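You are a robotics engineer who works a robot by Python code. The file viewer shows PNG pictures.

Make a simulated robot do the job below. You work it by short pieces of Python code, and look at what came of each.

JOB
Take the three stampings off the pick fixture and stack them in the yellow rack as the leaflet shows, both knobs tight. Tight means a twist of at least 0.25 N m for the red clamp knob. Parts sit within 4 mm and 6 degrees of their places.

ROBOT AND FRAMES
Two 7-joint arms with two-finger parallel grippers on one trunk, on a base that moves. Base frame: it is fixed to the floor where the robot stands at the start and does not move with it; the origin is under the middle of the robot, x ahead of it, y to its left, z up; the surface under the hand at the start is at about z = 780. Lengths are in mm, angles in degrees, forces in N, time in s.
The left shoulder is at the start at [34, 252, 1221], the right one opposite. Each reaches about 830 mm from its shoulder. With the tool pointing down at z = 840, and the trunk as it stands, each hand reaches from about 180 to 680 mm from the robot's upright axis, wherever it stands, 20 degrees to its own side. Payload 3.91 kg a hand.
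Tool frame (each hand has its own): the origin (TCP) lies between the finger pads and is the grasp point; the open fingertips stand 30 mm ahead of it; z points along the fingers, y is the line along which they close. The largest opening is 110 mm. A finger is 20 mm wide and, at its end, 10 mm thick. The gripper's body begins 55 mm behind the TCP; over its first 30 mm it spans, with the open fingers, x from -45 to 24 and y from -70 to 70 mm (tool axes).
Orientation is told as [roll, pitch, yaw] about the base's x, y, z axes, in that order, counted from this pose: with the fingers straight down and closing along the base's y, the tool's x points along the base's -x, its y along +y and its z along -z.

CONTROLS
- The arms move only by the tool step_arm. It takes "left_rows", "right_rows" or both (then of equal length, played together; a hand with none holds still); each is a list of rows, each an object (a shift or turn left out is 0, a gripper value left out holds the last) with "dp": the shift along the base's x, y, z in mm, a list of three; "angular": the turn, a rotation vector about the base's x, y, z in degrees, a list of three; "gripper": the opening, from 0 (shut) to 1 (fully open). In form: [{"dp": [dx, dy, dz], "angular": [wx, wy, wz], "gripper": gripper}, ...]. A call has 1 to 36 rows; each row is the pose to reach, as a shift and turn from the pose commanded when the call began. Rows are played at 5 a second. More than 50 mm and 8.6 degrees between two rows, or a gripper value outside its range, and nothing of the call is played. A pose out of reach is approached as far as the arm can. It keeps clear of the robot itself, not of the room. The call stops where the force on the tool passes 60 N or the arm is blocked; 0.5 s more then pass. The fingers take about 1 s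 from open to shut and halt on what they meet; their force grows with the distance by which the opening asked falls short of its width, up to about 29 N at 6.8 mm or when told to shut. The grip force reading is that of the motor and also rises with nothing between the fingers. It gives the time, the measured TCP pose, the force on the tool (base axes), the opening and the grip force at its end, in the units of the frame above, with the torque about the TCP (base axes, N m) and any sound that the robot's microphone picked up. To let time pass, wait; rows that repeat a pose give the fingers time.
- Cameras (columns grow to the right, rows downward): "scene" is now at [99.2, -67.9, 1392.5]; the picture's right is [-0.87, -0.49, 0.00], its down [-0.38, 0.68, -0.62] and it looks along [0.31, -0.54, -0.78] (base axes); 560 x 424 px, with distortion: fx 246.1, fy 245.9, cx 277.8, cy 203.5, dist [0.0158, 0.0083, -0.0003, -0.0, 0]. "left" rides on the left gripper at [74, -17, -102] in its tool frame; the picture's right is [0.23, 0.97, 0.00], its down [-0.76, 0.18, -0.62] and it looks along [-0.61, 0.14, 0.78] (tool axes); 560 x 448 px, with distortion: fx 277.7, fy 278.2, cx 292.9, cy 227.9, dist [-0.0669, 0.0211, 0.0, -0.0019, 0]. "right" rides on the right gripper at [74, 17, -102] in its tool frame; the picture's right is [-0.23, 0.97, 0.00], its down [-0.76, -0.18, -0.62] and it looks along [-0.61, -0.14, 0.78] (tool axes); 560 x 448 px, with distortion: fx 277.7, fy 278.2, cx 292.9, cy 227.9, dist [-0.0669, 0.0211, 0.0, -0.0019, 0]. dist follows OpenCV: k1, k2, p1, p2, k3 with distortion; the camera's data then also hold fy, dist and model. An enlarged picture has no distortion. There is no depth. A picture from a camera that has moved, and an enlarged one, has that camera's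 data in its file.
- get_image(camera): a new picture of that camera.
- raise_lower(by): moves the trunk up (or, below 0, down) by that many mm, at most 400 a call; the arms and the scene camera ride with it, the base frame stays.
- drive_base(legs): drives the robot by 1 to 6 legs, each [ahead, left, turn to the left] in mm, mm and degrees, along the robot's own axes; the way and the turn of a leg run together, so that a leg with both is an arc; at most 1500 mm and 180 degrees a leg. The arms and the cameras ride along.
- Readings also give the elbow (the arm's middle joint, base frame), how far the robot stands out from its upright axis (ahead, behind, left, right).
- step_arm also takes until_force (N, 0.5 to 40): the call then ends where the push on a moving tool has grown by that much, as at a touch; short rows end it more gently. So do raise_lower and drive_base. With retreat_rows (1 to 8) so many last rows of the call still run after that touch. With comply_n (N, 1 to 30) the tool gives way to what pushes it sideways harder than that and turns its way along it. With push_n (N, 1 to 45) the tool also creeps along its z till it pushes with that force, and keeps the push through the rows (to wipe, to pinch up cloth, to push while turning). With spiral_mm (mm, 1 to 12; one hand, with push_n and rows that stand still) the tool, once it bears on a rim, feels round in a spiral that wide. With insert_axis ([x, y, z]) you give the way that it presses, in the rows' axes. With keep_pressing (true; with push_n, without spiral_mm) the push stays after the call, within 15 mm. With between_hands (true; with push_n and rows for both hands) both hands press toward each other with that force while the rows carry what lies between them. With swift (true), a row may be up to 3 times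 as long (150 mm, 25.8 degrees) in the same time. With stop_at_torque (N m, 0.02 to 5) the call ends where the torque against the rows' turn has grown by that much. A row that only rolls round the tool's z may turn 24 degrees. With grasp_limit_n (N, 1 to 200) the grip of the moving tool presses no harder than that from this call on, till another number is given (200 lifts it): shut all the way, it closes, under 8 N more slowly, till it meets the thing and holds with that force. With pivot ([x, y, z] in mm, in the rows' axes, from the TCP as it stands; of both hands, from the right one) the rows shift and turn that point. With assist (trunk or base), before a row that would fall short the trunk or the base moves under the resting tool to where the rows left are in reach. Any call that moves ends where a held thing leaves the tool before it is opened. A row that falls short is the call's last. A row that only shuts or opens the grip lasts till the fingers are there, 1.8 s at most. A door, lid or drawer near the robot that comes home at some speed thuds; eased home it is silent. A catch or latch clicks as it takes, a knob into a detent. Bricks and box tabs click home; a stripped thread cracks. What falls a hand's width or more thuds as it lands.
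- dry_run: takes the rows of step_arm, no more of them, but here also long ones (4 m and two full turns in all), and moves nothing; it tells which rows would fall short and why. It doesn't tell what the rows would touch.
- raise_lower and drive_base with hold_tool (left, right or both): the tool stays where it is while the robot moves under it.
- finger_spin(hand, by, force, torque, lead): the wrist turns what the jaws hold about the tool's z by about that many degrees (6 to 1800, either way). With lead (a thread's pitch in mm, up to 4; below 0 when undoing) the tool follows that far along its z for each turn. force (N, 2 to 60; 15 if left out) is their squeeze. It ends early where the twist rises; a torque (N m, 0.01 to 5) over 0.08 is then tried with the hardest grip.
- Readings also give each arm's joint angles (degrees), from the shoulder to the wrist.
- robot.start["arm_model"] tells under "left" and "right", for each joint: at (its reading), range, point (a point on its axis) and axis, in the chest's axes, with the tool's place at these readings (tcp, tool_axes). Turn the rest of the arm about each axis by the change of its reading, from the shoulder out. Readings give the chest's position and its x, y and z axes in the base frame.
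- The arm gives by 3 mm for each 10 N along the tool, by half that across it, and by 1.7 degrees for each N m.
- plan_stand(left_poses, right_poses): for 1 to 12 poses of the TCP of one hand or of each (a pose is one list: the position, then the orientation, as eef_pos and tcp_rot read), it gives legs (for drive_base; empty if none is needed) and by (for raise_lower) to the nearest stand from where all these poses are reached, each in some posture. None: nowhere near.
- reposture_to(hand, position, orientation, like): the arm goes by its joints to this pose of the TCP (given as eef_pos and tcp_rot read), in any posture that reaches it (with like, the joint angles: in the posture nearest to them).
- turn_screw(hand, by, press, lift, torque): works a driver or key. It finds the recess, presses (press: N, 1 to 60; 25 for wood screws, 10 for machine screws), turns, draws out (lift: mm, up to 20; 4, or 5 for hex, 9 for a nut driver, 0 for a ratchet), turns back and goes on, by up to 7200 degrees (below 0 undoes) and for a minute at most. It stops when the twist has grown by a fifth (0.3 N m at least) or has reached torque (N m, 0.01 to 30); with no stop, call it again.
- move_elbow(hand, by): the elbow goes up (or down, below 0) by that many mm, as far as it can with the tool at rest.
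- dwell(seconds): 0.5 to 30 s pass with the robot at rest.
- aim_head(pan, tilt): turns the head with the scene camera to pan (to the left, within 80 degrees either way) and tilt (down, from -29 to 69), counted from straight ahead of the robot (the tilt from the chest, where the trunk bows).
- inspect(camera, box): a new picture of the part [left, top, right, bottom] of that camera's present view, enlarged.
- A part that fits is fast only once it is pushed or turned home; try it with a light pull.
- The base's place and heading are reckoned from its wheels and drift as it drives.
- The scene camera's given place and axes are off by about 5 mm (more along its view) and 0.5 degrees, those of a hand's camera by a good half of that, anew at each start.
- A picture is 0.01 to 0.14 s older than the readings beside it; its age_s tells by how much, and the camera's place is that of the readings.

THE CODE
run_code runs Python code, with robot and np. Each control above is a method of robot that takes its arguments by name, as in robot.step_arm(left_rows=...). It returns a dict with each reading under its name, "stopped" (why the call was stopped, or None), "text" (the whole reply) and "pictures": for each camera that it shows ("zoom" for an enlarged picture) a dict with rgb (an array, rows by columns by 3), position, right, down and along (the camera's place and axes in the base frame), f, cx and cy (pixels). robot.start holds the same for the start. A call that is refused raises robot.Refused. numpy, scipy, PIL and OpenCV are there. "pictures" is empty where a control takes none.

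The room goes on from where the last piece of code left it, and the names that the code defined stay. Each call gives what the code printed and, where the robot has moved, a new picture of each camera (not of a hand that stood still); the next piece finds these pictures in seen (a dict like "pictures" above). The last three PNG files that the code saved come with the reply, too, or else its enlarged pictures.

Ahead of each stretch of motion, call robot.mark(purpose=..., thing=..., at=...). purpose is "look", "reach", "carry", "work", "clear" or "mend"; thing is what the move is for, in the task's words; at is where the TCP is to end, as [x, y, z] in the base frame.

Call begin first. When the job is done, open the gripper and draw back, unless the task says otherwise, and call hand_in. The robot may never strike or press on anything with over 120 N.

Request:
begin()

```text
The code runs in /workdir/runs/start0.
time: 0.0
left_eef_pos: [431.8, -16.3, 1187.7]
left_tcp_rot: [0.0, 0.0, 0.1]
left_wrist_force: [-0.5, 0.9, -0.4]
left_torque: [0.02, 0.02, 0.01]
left_width: 109.9
left_grip_force: 0.0
left_joint angles: [125.9, 9.5, -87.8, 87.3, 109.2, -96.2, 79.3]
left_elbow: [346.9, 277.0, 1333.5]
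right_eef_pos: [375.9, -389.2, 1149.5]
right_tcp_rot: [0.0, 0.0, 0.1]
right_wrist_force: [0.2, 0.6, -0.2]
right_torque: [-0.03, 0.0, 0.02]
right_width: 110.1
right_grip_force: 0.1
right_joint angles: [0.3, 119.6, 21.0, 116.8, 116.8, -79.9, 33.9]
right_elbow: [109.7, -535.7, 1377.8]
trunk travel left (down, up): [-475.0, 39.0]
robot x, y, heading: [2.4, -3.1, -0.0]
stands out: [477.0, 280.0, 336.0, 617.0]
chest position: [14.4, 0.0, 1225.4]
chest axes: [[0.9602, 0.0, -0.2792], [0.0, 1.0, 0.0], [0.2792, 0.0, 0.9602]]
head pan, tilt: [-60.6, 51.4]
at 0 s; pictures: scene, right, left
```

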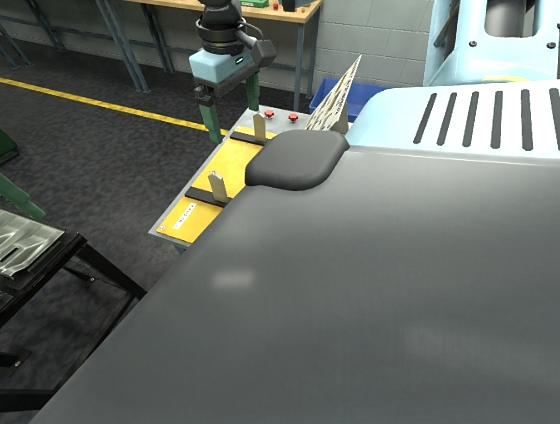

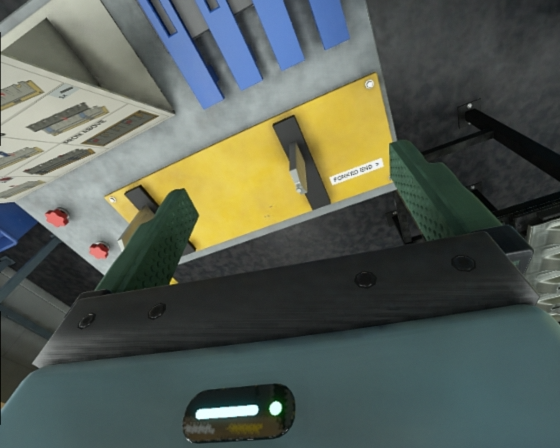

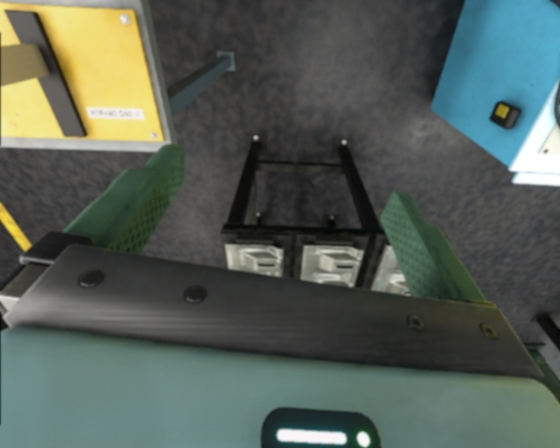

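```python
import json
s=robot.start
for k,v in s.items():
    if k!='pictures': print(k, v if k!='text' else '')
for c,p in s['pictures'].items():
    print(c,{k:(v if k!='rgb' else v.shape) for k,v in p.items()})
r=robot.inspect(camera='right',box=[0,0,200,210])
print(r['text'])
```

```text
stopped None
text 
time 0.0
left_eef_pos [431.8, -16.3, 1187.7]
left_tcp_rot [0.0, 0.0, 0.1]
left_wrist_force [-0.5, 0.9, -0.4]
left_torque [0.02, 0.02, 0.01]
left_width 109.9
left_grip_force 0.0
left_joint angles [125.9, 9.5, -87.8, 87.3, 109.2, -96.2, 79.3]
left_elbow [346.9, 277.0, 1333.5]
right_eef_pos [375.9, -389.2, 1149.5]
right_tcp_rot [0.0, 0.0, 0.1]
right_wrist_force [0.2, 0.6, -0.2]
right_torque [-0.03, 0.0, 0.02]
right_width 110.1
right_grip_force 0.1
right_joint angles [0.3, 119.6, 21.0, 116.8, 116.8, -79.9, 33.9]
right_elbow [109.7, -535.7, 1377.8]
trunk travel left (down, up) [-475.0, 39.0]
robot x, y, heading [2.4, -3.1, -0.0]
stands out [477.0, 280.0, 336.0, 617.0]
chest position [14.4, 0.0, 1225.4]
chest axes [[0.9602, 0.0, -0.2792], [0.0, 1.0, 0.0], [0.2792, 0.0, 0.9602]]
head pan, tilt [-60.6, 51.4]
arm_model {'left': {'at': [125.89, 9.52, -87.77, 87.28, 109.22, -96.17, 79.29], 'range': [[-66.0, 170.0], [-23.0, 147.0], [-147.0, 147.0], [2.0, 144.0], [-164.0, 164.0], [-115.0, 115.0], [-172.0, 172.0]], 'point': [[20.0, 182.0, 0.0], [20.0, 252.0, 0.0], [99.8, 268.5, 57.7], [289.2, 277.5, 196.3], [327.6, 187.9, 228.7], [358.7, -16.1, 261.2], [374.1, -16.2, 208.4]], 'axis': [[0.0, -1.0, 0.0], [-0.5862, 0.0, 0.8101], [-0.799, -0.1654, -0.5781], [0.591, -0.0384, -0.8058], [-0.1488, 0.9765, -0.1557], [-0.9432, -0.1875, -0.2743], [-0.2793, 0.0005, 0.9602]], 'slides': [False, False, False, False, False, False, False], 'tcp': [411.8, -16.3, 78.8], 'tool_axes': [[-0.9602, -0.0016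, -0.2793], [-0.0014, 1.0, -0.001], [0.2793, -0.0005, -0.9602]]}, 'right': {'at': [0.32, 119.59, 21.01, 116.76, 116.78, -79.93, 33.92], 'range': [[-66.0, 170.0], [-23.0, 147.0], [-147.0, 147.0], [2.0, 144.0], [-164.0, 164.0], [-115.0, 115.0], [-172.0, 172.0]], 'point': [[20.0, -182.0, 0.0], [20.0, -252.0, 0.0], [19.7, -338.8, 49.3], [47.0, -536.1, 173.9], [141.5, -503.0, 197.3], [315.5, -388.1, 210.0], [330.9, -388.1, 157.2]], 'axis': [[0.0, -1.0, 0.0], [-1.0, 0.0, -0.0056], [-0.0028, -0.8695, 0.4938], [-0.363, 0.461, 0.8097], [0.8332, 0.5496, 0.0606], [0.5359, -0.8297, 0.1562], [0.2798, -0.0001, -0.9601]], 'slides': [False, False, False, False, False, False, False], 'tcp': [368.7, -388.2, 27.6], 'tool_axes': [[-0.9601, -0.0001, -0.2798], [-0.0001, 1.0, -0.0001], [0.2798, -0.0001, -0.9601]]}}
scene {'position': array([  99.2,  -67.9, 1392.5]), 'right': array([-0.8716, -0.4902,  0.    ]), 'down': array([-0.3831,  0.6812, -0.6238]), 'along': array([ 0.3058, -0.5437, -0.7816]), 'f': 246.1, 'cx': 277.8, 'cy': 203.5, 'fy': 245.9, 'dist': array([ 0.0158,  0.0083, -0.0003, -0.    ,  0.    ]), 'model': 'radial', 'age_s': 0.084, 'rgb': (424, 560, 3)}
right {'position': array([ 302.7, -370.2, 1252.8]), 'right': array([ 2.285e-01,  9.736e-01, -2.000e-04]), 'down': array([ 0.7611, -0.1785,  0.6235]), 'along': array([ 0.607 , -0.1426, -0.7817]), 'f': 277.7, 'cx': 292.9, 'cy': 227.9, 'fy': 278.2, 'dist': array([-0.0669,  0.0211,  0.    , -0.0019,  0.    ]), 'model': 'radial', 'age_s': 0.092, 'rgb': (448, 560, 3)}
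left {'position': array([ 359.5,  -33.8, 1289.1]), 'right': array([-2.291e-01,  9.734e-01, -8.000e-04]), 'down': array([0.7611, 0.1795, 0.6233]), 'along': array([ 0.6068,  0.1422, -0.782 ]), 'f': 277.7, 'cx': 292.9, 'cy': 227.9, 'fy': 278.2, 'dist': array([-0.0669,  0.0211,  0.    , -0.0019,  0.    ]), 'model': 'radial', 'age_s': 0.093, 'rgb': (448, 560, 3)}
2.02 times; it has an f, cx and cy of its own
at 0 s; pictures: 002_zoom.png
```

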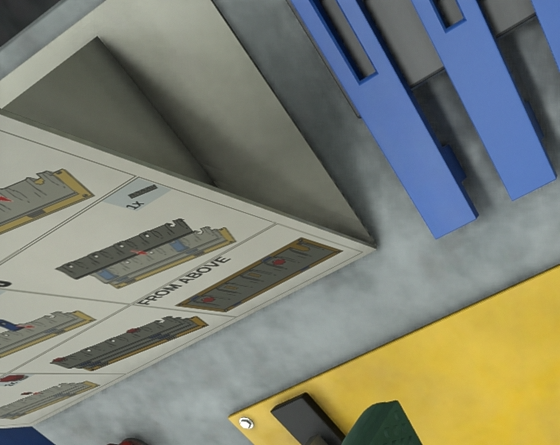

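```python
import cv2
from PIL import Image
from scipy.spatial.transform import Rotation as Rot
def ray(p,u,v):
    K=np.array([[p['f'],0,p['cx']],[0,p.get('fy',p['f']),p['cy']],[0,0,1.]])
    d=p.get('dist',None)
    if d is None: d=np.zeros(5)
    n=cv2.undistortPointsIter(np.array([[[u,v]]],float),K,np.array(d,float),None,None,(3,100,1e-10))[0,0]
    r=n[0]*np.array(p['right'])+n[1]*np.array(p['down'])+np.array(p['along'])
    return np.array(p['position'],float), r/np.linalg.norm(r)
def onz(p,u,v,z):
    o,d=ray(p,u,v); return o+d*(z-o[2])/d[2]
def proj(p,X):
    X=np.atleast_2d(np.array(X,float))-np.array(p['position'])
    c=np.stack([X@p['right'],X@p['down'],X@p['along']],1)
    K=np.array([[p['f'],0,p['cx']],[0,p.get('fy',p['f']),p['cy']],[0,0,1.]])
    d=p.get('dist',None)
    if d is None: d=np.zeros(5)
    return cv2.projectPoints(c,np.zeros(3),np.zeros(3),K,np.array(d,float))[0][:,0]
def tri(obs):
    A=np.zeros((3,3));b=np.zeros(3);rs=[]
    for p,u,v in obs:
        o,d=ray(p,u,v);M=np.eye(3)-np.outer(d,d);A+=M;b+=M@o;rs.append((o,d))
    X=np.linalg.solve(A,b)
    return X,[float(np.linalg.norm(np.cross(X-o,d))) for o,d in rs]
def save(p,name,scale=1):
    im=Image.fromarray(p['rgb'] if isinstance(p,dict) else p)
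    if scale!=1: im=im.resize((int(im.width*scale),int(im.height*scale)),Image.LANCZOS)
    im.save(name)
np.set_printoptions(precision=1,suppress=True)
P0=dict(robot.start['pictures'])
robot.mark(purpose='look',thing='pick fixture',at=[431.8,-16.3,1187.7])
r=robot.aim_head(pan=-5,tilt=40)
print(r['text'])
```

```text
time: 1.6
left_eef_pos: [431.8, -16.4, 1187.7]
left_tcp_rot: [0.0, 0.0, 0.1]
left_wrist_force: [-0.8, 0.2, 1.0]
left_torque: [0.03, -0.01, 0.04]
left_width: 109.9
left_grip_force: 0.0
left_joint angles: [125.9, 9.5, -87.8, 87.3, 109.2, -96.2, 79.3]
left_elbow: [346.9, 277.0, 1333.5]
right_eef_pos: [375.9, -389.2, 1149.5]
right_tcp_rot: [0.0, 0.0, 0.1]
right_wrist_force: [0.7, -1.2, -0.6]
right_torque: [0.02, 0.03, -0.01]
right_width: 110.1
right_grip_force: 0.1
right_joint angles: [0.3, 119.6, 21.0, 116.8, 116.8, -79.9, 33.9]
right_elbow: [109.7, -535.7, 1377.8]
trunk travel left (down, up): [-475.0, 39.0]
robot x, y, heading: [2.4, -3.1, -0.0]
stands out: [477.0, 280.0, 336.0, 617.0]
chest position: [14.4, 0.0, 1225.4]
chest axes: [[0.9602, 0.0, -0.2792], [0.0, 1.0, 0.0], [0.2792, 0.0, 0.9602]]
head pan, tilt: [-5.0, 39.9]
at 2 s; pictures: scene
```

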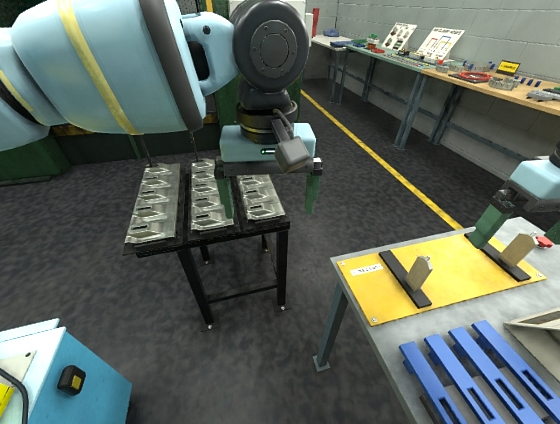

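```python
P1=dict(seen)
print(P1['scene']['position'],P1['scene']['along'])
z1=robot.inspect(camera='scene',box=[110,140,310,280])['pictures']['zoom']
z2=robot.inspect(camera='scene',box=[330,200,560,424])['pictures']['zoom']
z3=robot.inspect(camera='right',box=[0,60,190,240])['pictures']['zoom']
```

```text
[ 148.4   -7.8 1409.2] [ 0.8 -0.1 -0.6]
at 2 s; pictures: 005_zoom.png, 006_zoom.png, 007_zoom.png
```

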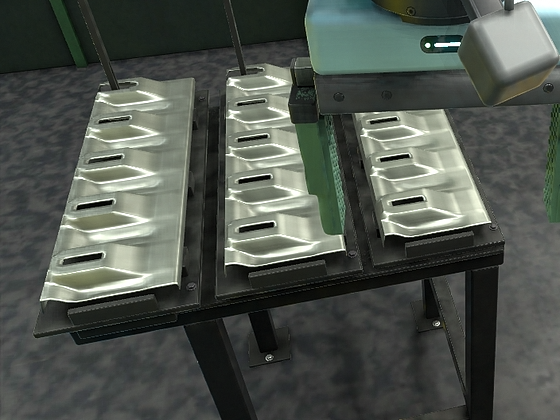

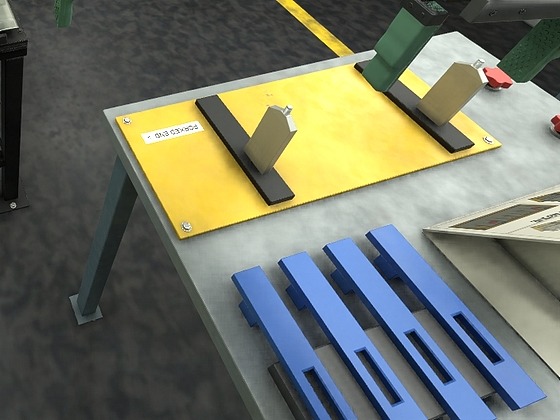

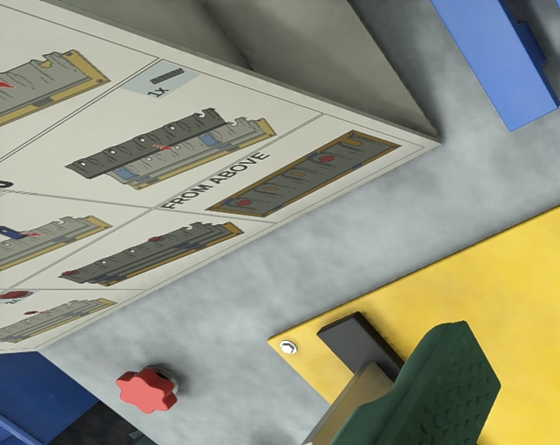

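```python
R=P0['right'];L=P0['left'];S0=P0['scene'];S1=P1['scene']
save(R,'a.png',2);save(L,'b.png',2);save(S1,'c.png',2)
print('bolt near', tri([(R,369.5,84.5),(L,125,19),(S1,374,320)]))
print('bolt 2', tri([(L,154.5,136),(S1,342,264),(S0,163,229)]))
print('bolt 3', tri([(R,114,199),(z2,488,140)]))
print('post1 top', tri([(R,299,187),(z2,287,109),(S0,215,173)]))
for n,(u,v) in dict(leafA=(172,113),leafB=(8,197),knob1=(57,216),knob2=(98,250),blue1=(212,104),blue2=(252,85),blue3=(292,67),blue4=(337,45)).items(): print(n,onz(R,u,v,780))
```

```text
bolt near (array([ 417.8, -275.3,  784.1]), [1.3020409200460823, 3.062366134126147, 1.8910554366809553])
bolt 2 (array([ 613.8, -257.4,  746.5]), [2.0226522117854615, 0.7428927052945277, 2.4444144936528494])
bolt 3 (array([ 510. , -797.1,  780.1]), [2.1206868727195642, 2.12068687271944])
post1 top (array([ 493.6, -407.8,  915.9]), [1.9719658694388902, 2.568549147547759, 4.478781262171249])
leafA [ 386.3 -596.2  780. ]
leafB [  454.1 -1015.6   780. ]
knob1 [ 520.2 -949.2  780. ]
knob2 [ 629.2 -925.5  780. ]
blue1 [ 389.2 -525.6  780. ]
blue2 [ 377.4 -453.3  780. ]
blue3 [ 367.2 -386.5  780. ]
blue4 [ 353.7 -315.9  780. ]
at 2 s; pictures: a.png, b.png, c.png
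```

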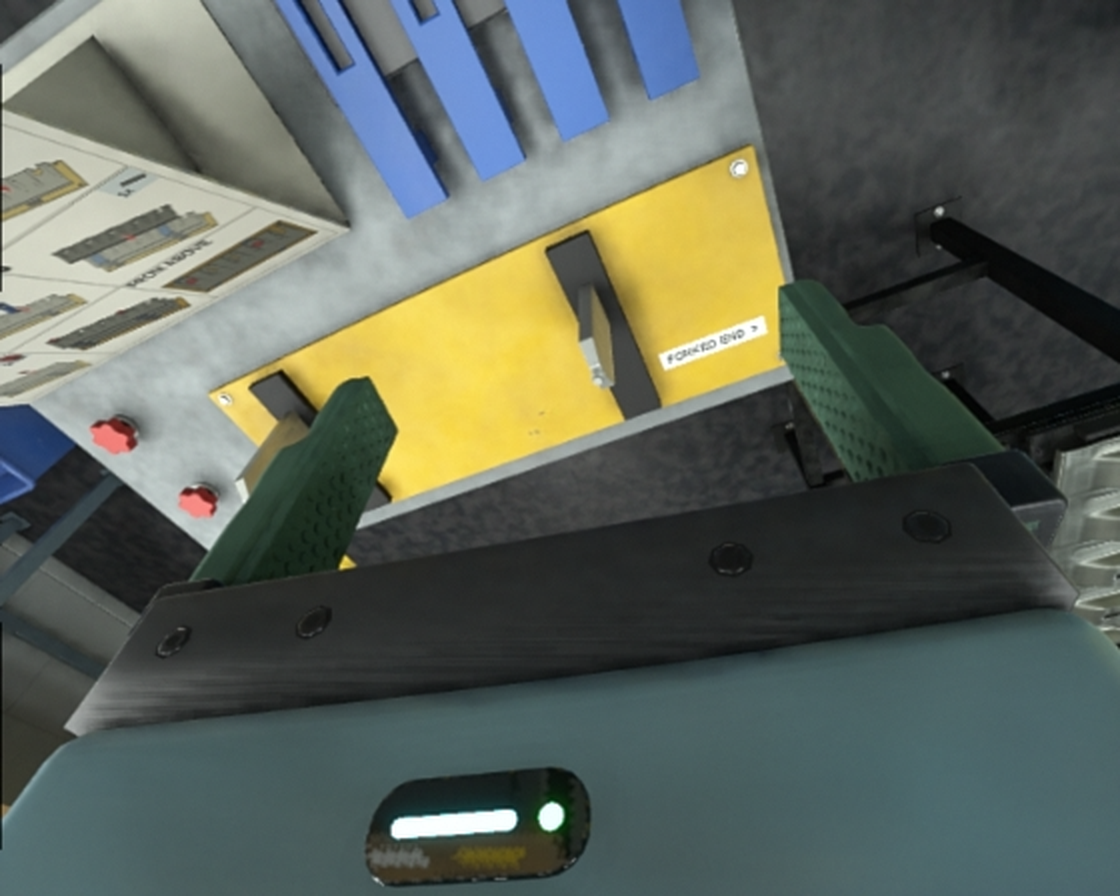

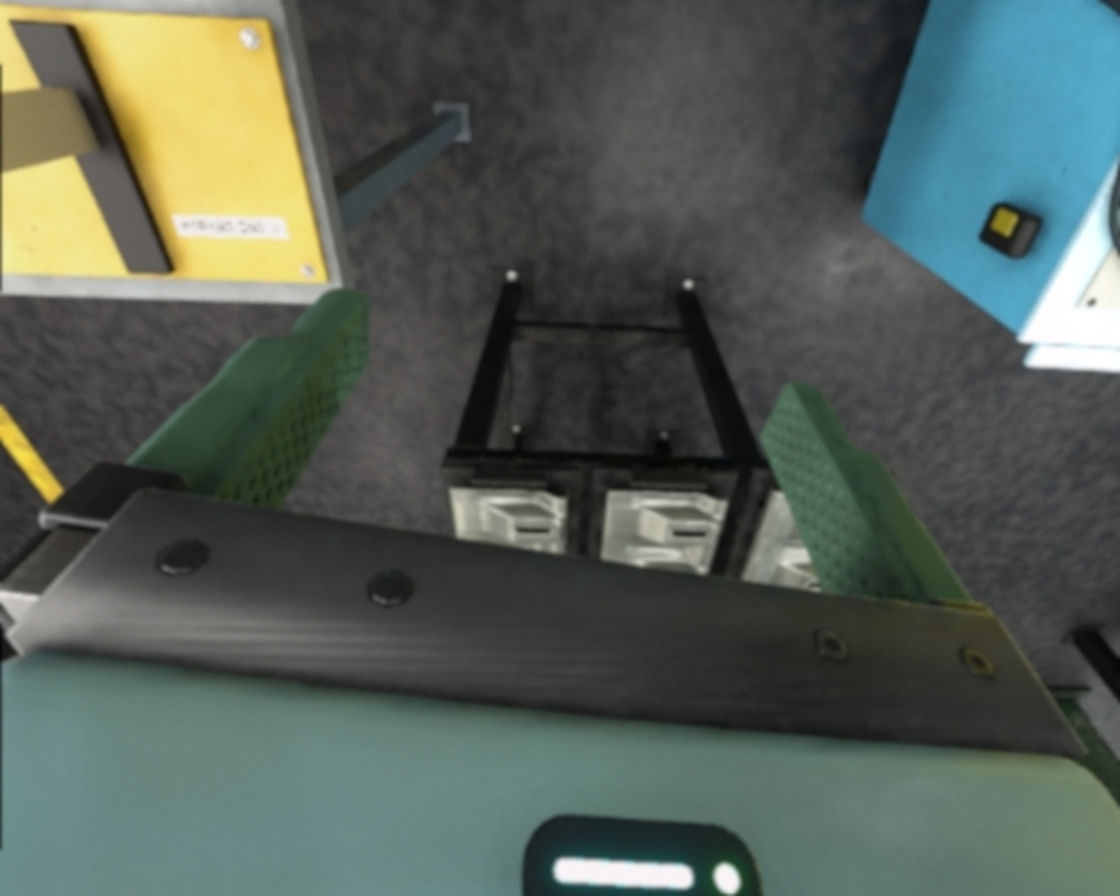

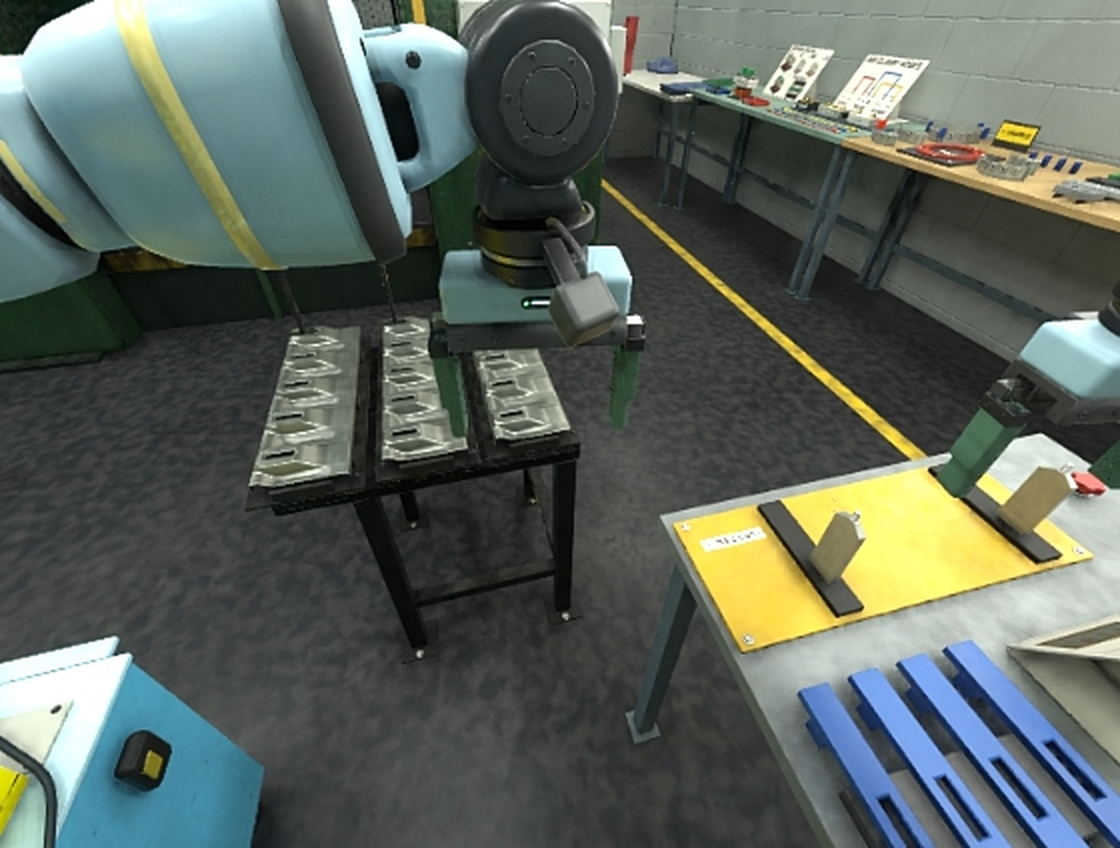

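```python
robot.mark(purpose='look',thing='yellow rack and spacers',at=[375.9,-389.2,1149.5])
r=robot.aim_head(pan=-42,tilt=52)
P2=r['pictures']; S2=P2['scene']
save(S2,'a.png',2)
for n,(u,v) in dict(fixlegR=(566/2,616/2),fixlegL=(419/2,654/2),fixlegL2=(412/2,525/2),fixlegR2=(533/2,500/2),tableleg=(643/2,728/2),cab=(263/2,768/2)).items(): print(n,onz(S1,u,v,0))
print(onz(L,511/2,275/2,0),onz(L,689/2,284/2,0),onz(L,865/2,217/2,0))
```

```text
Traceback (most recent call last):
  File "code5", line 4, in <module>
    P2=r['pictures']; S2=P2['scene']
                         ~~^^^^^^^^^
KeyError: 'scene'
at 3 s; pictures: scene
```

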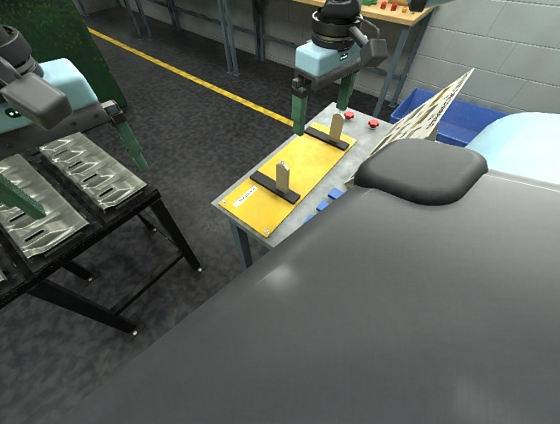

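```python
S2=seen['scene']
for n,(u,v) in dict(fixlegR=(566/2,616/2),fixlegL=(419/2,654/2),fixlegL2=(412/2,525/2),fixlegR2=(533/2,500/2),tableleg=(643/2,728/2),cab=(263/2,768/2)).items(): print(n,onz(S1,u,v,0))
print(onz(L,511/2,275/2,0),onz(L,689/2,284/2,0),onz(L,865/2,217/2,0))
z4=robot.inspect(camera='scene',box=[0,110,200,290])['pictures']['zoom']
z5=robot.inspect(camera='scene',box=[200,90,400,260])['pictures']['zoom']
z6=robot.inspect(camera='left',box=[200,200,420,320])['pictures']['zoom']
```

```text
fixlegR [ 864.5 -101.8   -0. ]
fixlegL [793.3 316.2   0. ]
fixlegL2 [1235.2  395.2    0. ]
fixlegR2 [1307.8  -27.5    0. ]
tableleg [ 562.8 -263.2    0. ]
cab [567.  646.1   0. ]
[867.6 -97.1   0. ] [790.7 321.4   0. ] [544.5 657.8   0. ]
at 3 s; pictures: 010_zoom.png, 011_zoom.png, 012_zoom.png
```

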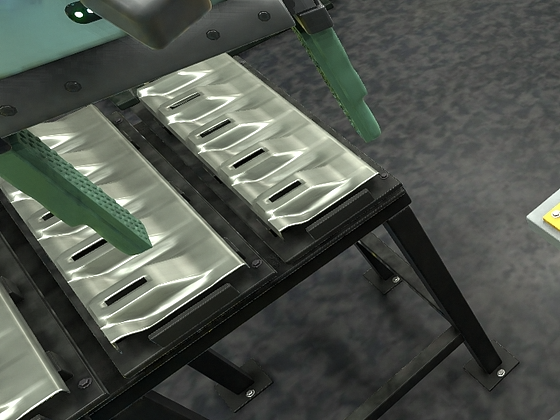

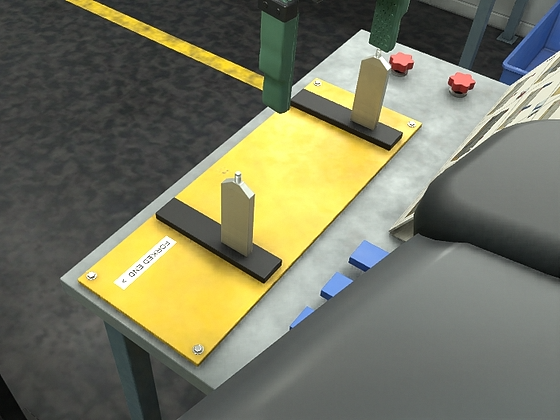

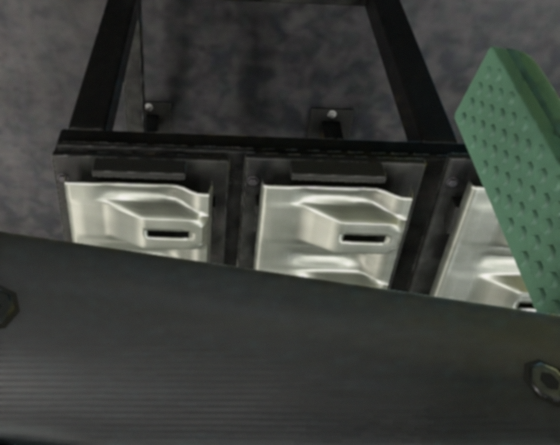

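```python
th=np.radians(10)
def room(p,th=th): 
    p=np.array(p,float); return np.array([p[0]*np.cos(th)+p[1]*np.sin(th),-p[0]*np.sin(th)+p[1]*np.cos(th),p[2]])
def T(n,obs):
    X,e=tri(obs); print(n,X,'room',room(X),np.round(e,1)); return X
T('post1 stud',[(z2,287,108),(z5,238,175),(R,299,190)])
T('post2 stud',[(z2,480,62),(z5,378,50)])
T('bolt a',[(z2,186,226),(z5,198,348),(R,369.5,84.5)])
T('bolt b',[(z2,127,120),(z5,91,275),(L,154,135.5)])
T('bolt c',[(z2,488,140),(z5,412,124),(z3,288,347)])
T('knob1',[(z5,461,80),(z3,146,390)])
T('knob2',[(z5,401,61),(R,98,251),(z2,497,76)])
T('table corner',[(z2,103,109),(z5,60,278),(L,170,147)])
T('slot R1',[(z1,405,201),(z4,285,191),(z6,169,234)])
T('slot M1',[(z1,256,227),(z4,125,292),(z6,365,238)])
T('R near right corner',[(z1,491,224),(z4,378,175),(z6,65,183)])
T('M near right corner',[(z1,345,251),(z4,246,265),(z6,261,185)])
T('M near left corner',[(z1,225,265),(z4,111,342),(z6,411,198)])
T('R near left corner',[(z1,384,237),(z4,279,231),(z6,209,195)])
save(z1,'a.png',2);save(z4,'b.png',2);save(z6,'c.png',2)
```

```text
post1 stud [ 496.1 -408.   919.3] room [ 417.7 -488.   919.3] [1.5 2.7 2. ]
post2 stud [ 550.7 -727.7  918.2] room [ 416.  -812.3  918.2] [0.8 0.8]
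bolt a [ 415.9 -275.3  786.9] room [ 361.8 -343.3  786.9] [1.3 1.6 0.3]
bolt b [ 606.  -253.7  763.6] room [ 552.7 -355.1  763.6] [0.4 0.1 0.3]
bolt c [ 514.8 -811.8  769.5] room [ 366.  -888.8  769.5] [0.8 2.5 2.7]
knob1 [ 516.5 -939.4  792.6] room [  345.5 -1014.8   792.6] [1.6 1.6]
knob2 [ 626.6 -923.2  784.2] room [  456.8 -1018.    784.2] [1.7 2.5 0.8]
table corner [ 611.7 -213.6  787.3] room [ 565.3 -316.6  787.3] [2.5 1.7 1. ]
slot R1 [943.3  19.6 730.1] room [ 932.4 -144.5  730.1] [1.1 4.8 5.9]
slot M1 [835.7 211.8 791.5] room [859.8  63.5 791.5] [1.1 4.6 4.9]
R near right corner [ 951.8 -108.8  666.5] room [ 918.4 -272.5  666.5] [4.6 0.5 4.2]
M near right corner [845.  105.  729.2] room [850.3 -43.3 729.2] [1.9 3.5 4.9]
M near left corner [784.6 244.9 777.5] room [815.2 104.9 777.5] [0.5 3.6 4.1]
R near left corner [870.3  51.6 730.6] room [ 866.1 -100.3  730.6] [3.  3.7 6.3]
at 3 s; pictures: a.png, b.png, c.png
```

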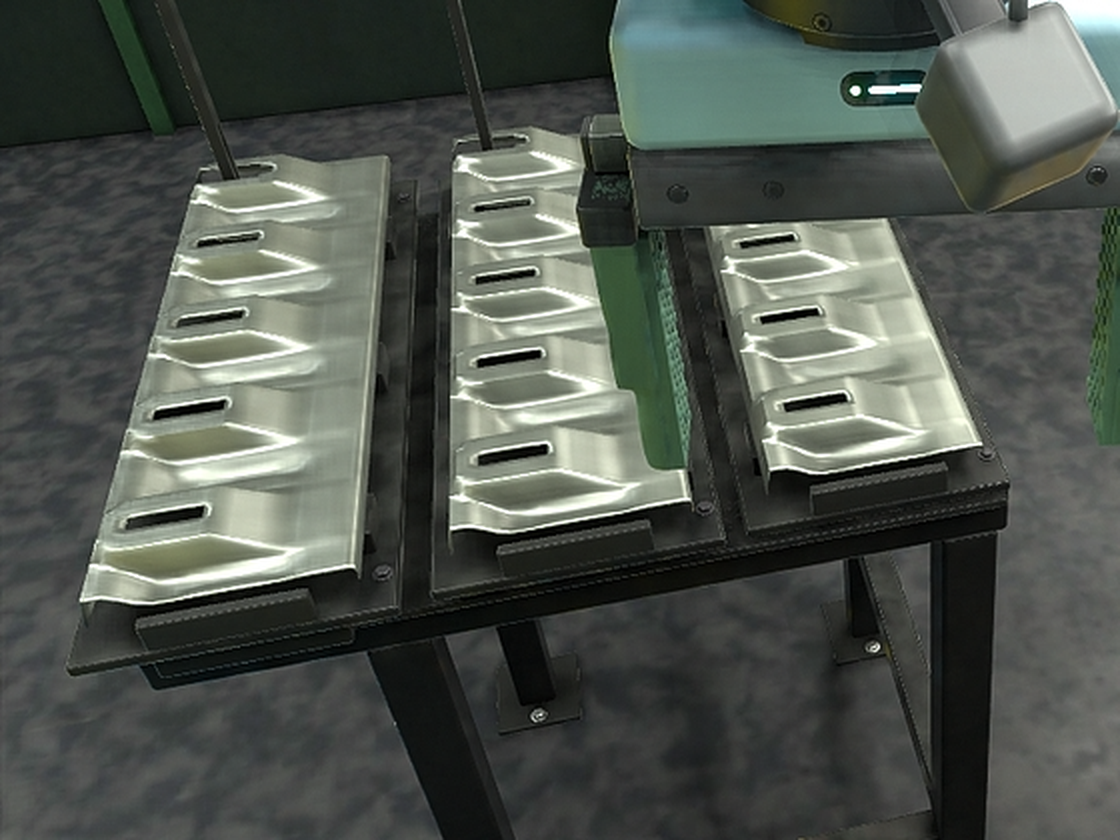

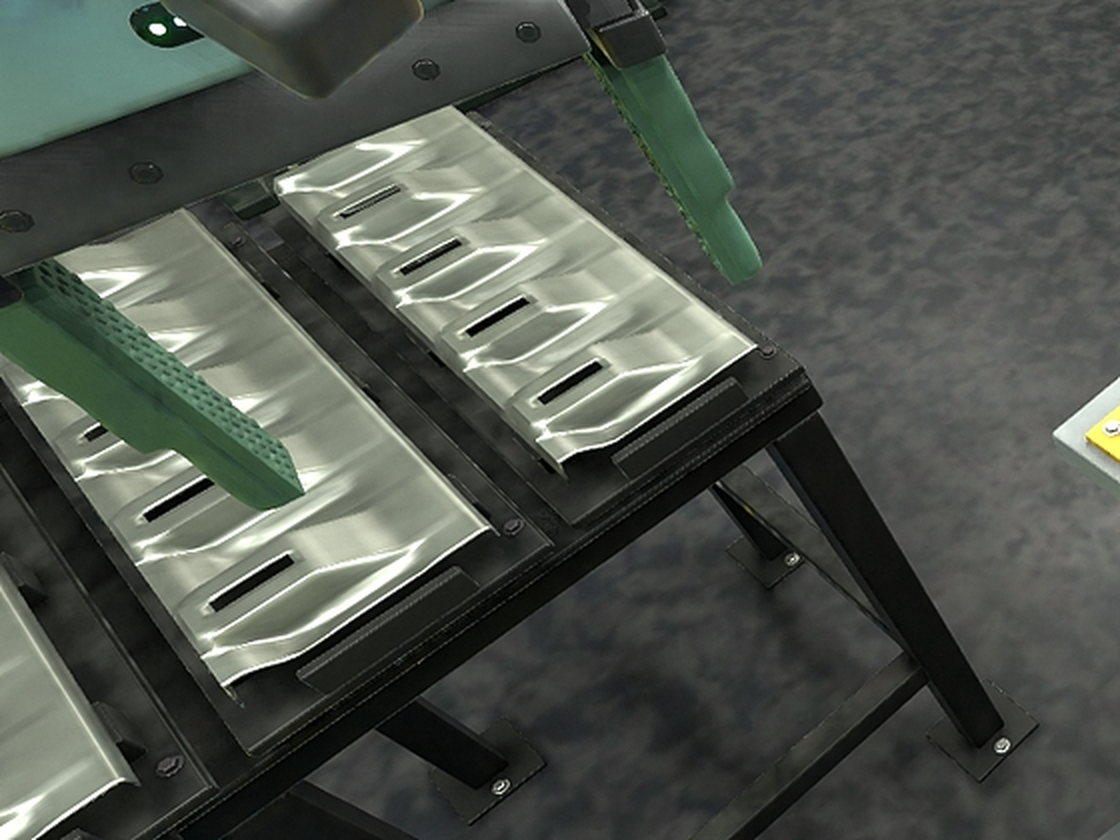

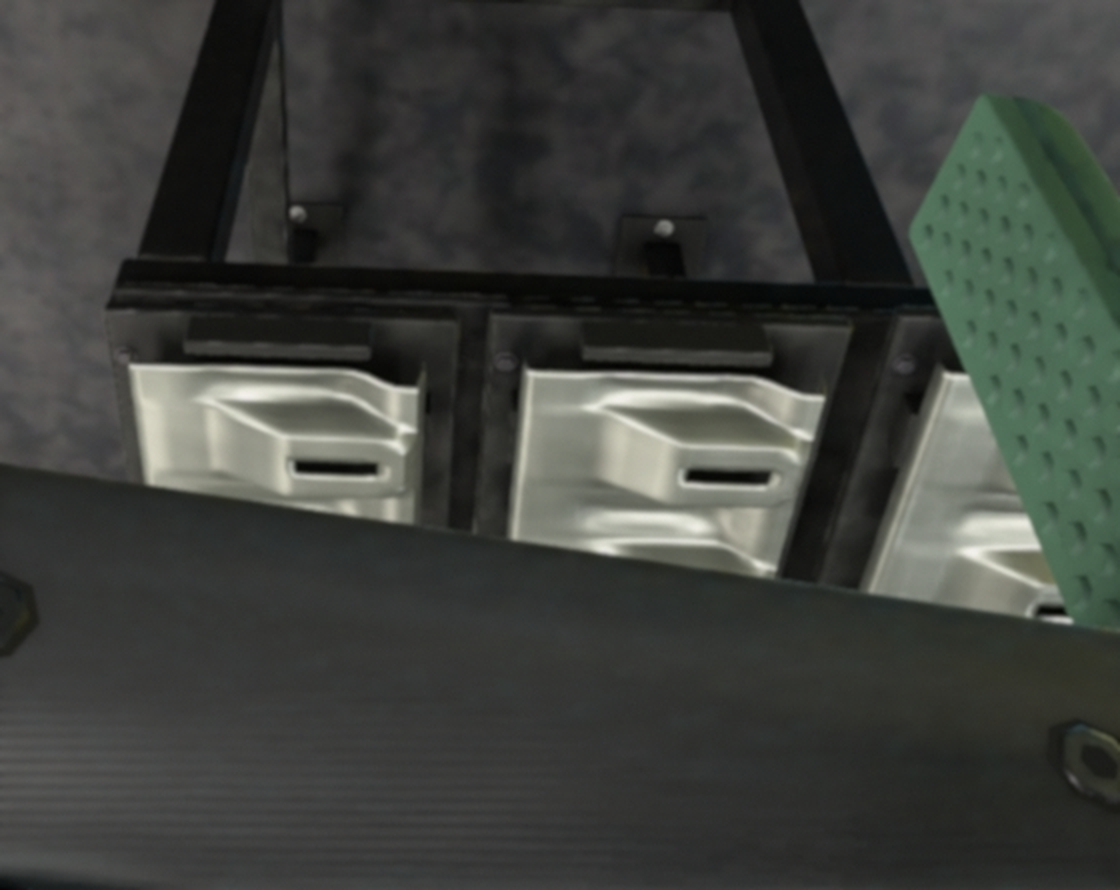

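```python
def base(p,th=th):
    return room(p,-th)
def ps(l=None,r=None):
    kw={}
    if l: kw['left_poses']=[list(map(float,x)) for x in l]
    if r: kw['right_poses']=[list(map(float,x)) for x in r]
    try:
        o=robot.plan_stand(**kw); print(o['text'])
    except robot.Refused as e: print('refused',e)
ps(r=[[516,-939,800,0,0,-80]])
ps(r=[[627,-923,800,0,0,-80]])
ps(l=[[627,-923,800,0,0,-80]])
ps(r=[[551,-728,950,0,0,-80]])
ps(r=[list(base([1100,-150,800]))+[0,0,10]])
ps(l=[list(base([1100,250,800]))+[0,0,10]])
ps(l=[list(base([450,-950,800]))+[0,0,190]],r=[list(base([450,-400,800]))+[0,0,190]])
# fixture height from the leg
o,d=ray(S1,566/2,462/2); foot=onz(S1,566/2,616/2,0)
t=((foot-o)[:2]@d[:2])/(d[:2]@d[:2]); print(o+t*d)
```

```text
legs: [[75.0, -675.0, 0.0]]
by: 0.0
legs: [[75.0, -675.0, 0.0]]
by: -100.0
legs: [[0.0, -675.0, 0.0], [0.0, 0.0, -60.0]]
by: -100.0
legs: [[300.0, 0.0, 0.0]]
by: -100.0
legs: [[525.0, 75.0, 0.0], [0.0, 0.0, 15.0]]
by: -100.0
legs: [[450.0, 150.0, 0.0]]
by: -200.0
legs: None
by: None
[865.5 -93.1 653.9]
at 3 s; pictures: scene
```

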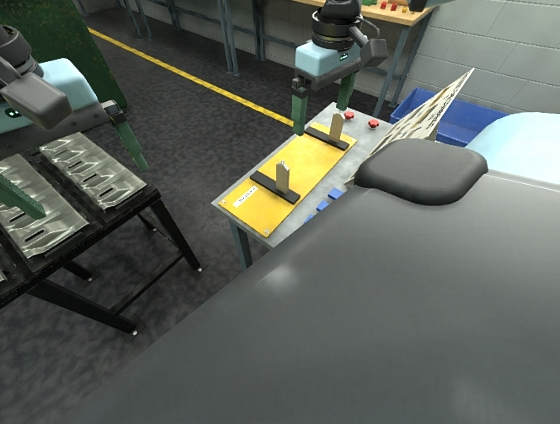

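```python
cur=np.array([375.9,-389.2,1149.5])
for x,z,pit in [(750,800,0),(850,800,0),(900,800,0),(950,800,0),(1000,800,0),(1050,800,0),(850,960,0),(900,960,0),(1000,800,-30)]:
    o=robot.dry_run(right_rows=[dict(dp=list(np.array([x,-252,z])-cur),angular=[0,pit,0])])
    print(x,z,pit,o['text'])
```

```text
750 800 0 right hand would fall short: row 1 (row 1: joint 1, 2 at its end (1 is at the shoulder); short by 218.0 mm and 0.0 degrees; the last pose is in reach with the trunk moved by -350.0 mm; with assist the robot looks for a place from which the rows are in reach)
850 800 0 right hand would fall short: row 1 (row 1: joint 1, 2 at its end (1 is at the shoulder); short by 304.0 mm and 0.0 degrees; no clear posture reaches the last pose from here; it does with the base 200.0 mm ahead and 0.0 to the left and the trunk moved by -150.0; with assist the robot looks for a place from which the rows are in reach)
900 800 0 right hand would fall short: row 1 (row 1: joint 1, 2 at its end (1 is at the shoulder); short by 348.0 mm and 0.0 degrees; no clear posture reaches the last pose from here; it does with the base 200.0 mm ahead and 0.0 to the left and the trunk moved by -300.0; with assist the robot looks for a place from which the rows are in reach)
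950 800 0 right hand would fall short: row 1 (row 1: joint 1, 2 at its end (1 is at the shoulder); short by 394.0 mm and 0.0 degrees; no clear posture reaches the last pose from here; it does with the base 300.0 mm ahead and 0.0 to the left and the trunk moved by -150.0; with assist the robot looks for a place from which the rows are in reach)
1000 800 0 right hand would fall short: row 1 (row 1: joint 1, 2 at its end (1 is at the shoulder); short by 439.0 mm and 0.0 degrees; no clear posture reaches the last pose from here; it does with the base 300.0 mm ahead and 0.0 to the left and the trunk moved by -300.0; with assist the robot looks for a place from which the rows are in reach)
1050 800 0 right hand would fall short: row 1 (row 1: joint 1, 2 at its end (1 is at the shoulder); short by 485.0 mm and 0.0 degrees; no clear posture reaches the last pose from here; it does with the base 450.0 mm ahead and 0.0 to the left and the trunk moved by -150.0; with assist the robot looks for a place from which the rows are in reach)
850 960 0 right hand would fall short: row 1 (row 1: joint 1, 2 at its end (1 is at the shoulder); short by 252.0 mm and 0.0 degrees; no clear posture reaches the last pose from here; it does with the base 200.0 mm ahead and 0.0 to the left and the trunk moved by -150.0; with assist the robot looks for a place from which the rows are in reach)
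900 960 0 right hand would fall short: row 1 (row 1: joint 1, 2 at its end (1 is at the shoulder); short by 300.0 mm and 0.0 degrees; no clear posture reaches the last pose from here; it does with the base 300.0 mm ahead and 0.0 to the left; with assist the robot looks for a place from which the rows are in reach)
1000 800 -30 right hand would fall short: row 1 (row 1: joint 1, 2 at its end (1 is at the shoulder); short by 396.0 mm and 16.0 degrees; no clear posture reaches the last pose from here; it does with the base 300.0 mm ahead and 0.0 to the left and the trunk moved by -150.0; with assist the robot looks for a place from which the rows are in reach)
at 3 s; pictures: scene
```

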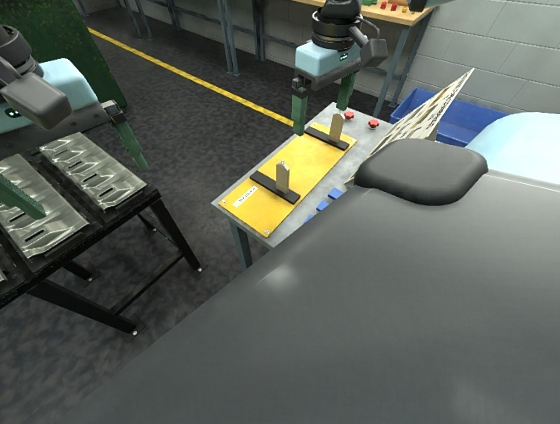

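```python
robot.mark(purpose='look',thing='free floor round the table',at=[375.9,-389.2,1149.5])
robot.aim_head(pan=-80,tilt=20)
S3=robot.get_image(camera='scene')['pictures']['scene']
robot.aim_head(pan=75,tilt=35)
S4=robot.get_image(camera='scene')['pictures']['scene']
save(S3,'a.png',2);save(S4,'b.png',2)
def ortho(p,z,x0,x1,y0,y1,s,th=th,grid=500):
    # room frame; image up = +X, left = +Y
    xs=np.arange(x1,x0,-s);ys=np.arange(y1,y0,-s)
    Xg,Yg=np.meshgrid(xs,ys,indexing='ij')
    Pw=np.stack([Xg*np.cos(th)-Yg*np.sin(th),Xg*np.sin(th)+Yg*np.cos(th),np.full_like(Xg,z,dtype=float)],-1).reshape(-1,3)
    rel=Pw-p['position'];dep=rel@p['along']
    a=(rel@p['right'])/dep;b=(rel@p['down'])/dep
    d=p.get('dist',None); d=np.zeros(5) if d is None else d
    r2=a*a+b*b;k=1+d[0]*r2+d[1]*r2*r2
    u=p['f']*(a*k+2*d[2]*a*b+d[3]*(r2+2*a*a))+p['cx'];v=p.get('fy',p['f'])*(b*k+d[2]*(r2+2*b*b)+2*d[3]*a*b)+p['cy']
    u[(dep<=1)|(r2>2.6)]=-100
    im=cv2.remap(p['rgb'],u.reshape(Xg.shape).astype(np.float32),v.reshape(Xg.shape).astype(np.float32),cv2.INTER_CUBIC)
    im=np.ascontiguousarray(im)
    if grid:
        for X in np.arange(np.ceil(x0/grid)*grid,x1,grid):
            i=int(round((x1-X)/s)); cv2.line(im,(0,i),(im.shape[1],i),(255,0,255),1); cv2.putText(im,str(int(X)),(2,i-2),0,0.4,(255,255,0),1)
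        for Y in np.arange(np.ceil(y0/grid)*grid,y1,grid):
            j=int(round((y1-Y)/s)); cv2.line(im,(j,0),(j,im.shape[0]),(255,0,255),1); cv2.putText(im,str(int(Y)),(j+2,12),0,0.4,(255,255,0),1)
    return im
ims=[ortho(p,0,-2000,3500,-3500,2500,10) for p in (S1,S2,S3,S4)]
save(np.vstack([np.hstack(ims[:2]),np.hstack(ims[2:])]),'c.png')
```

```text
at 7 s; pictures: scene, a.png, b.png, c.png
```

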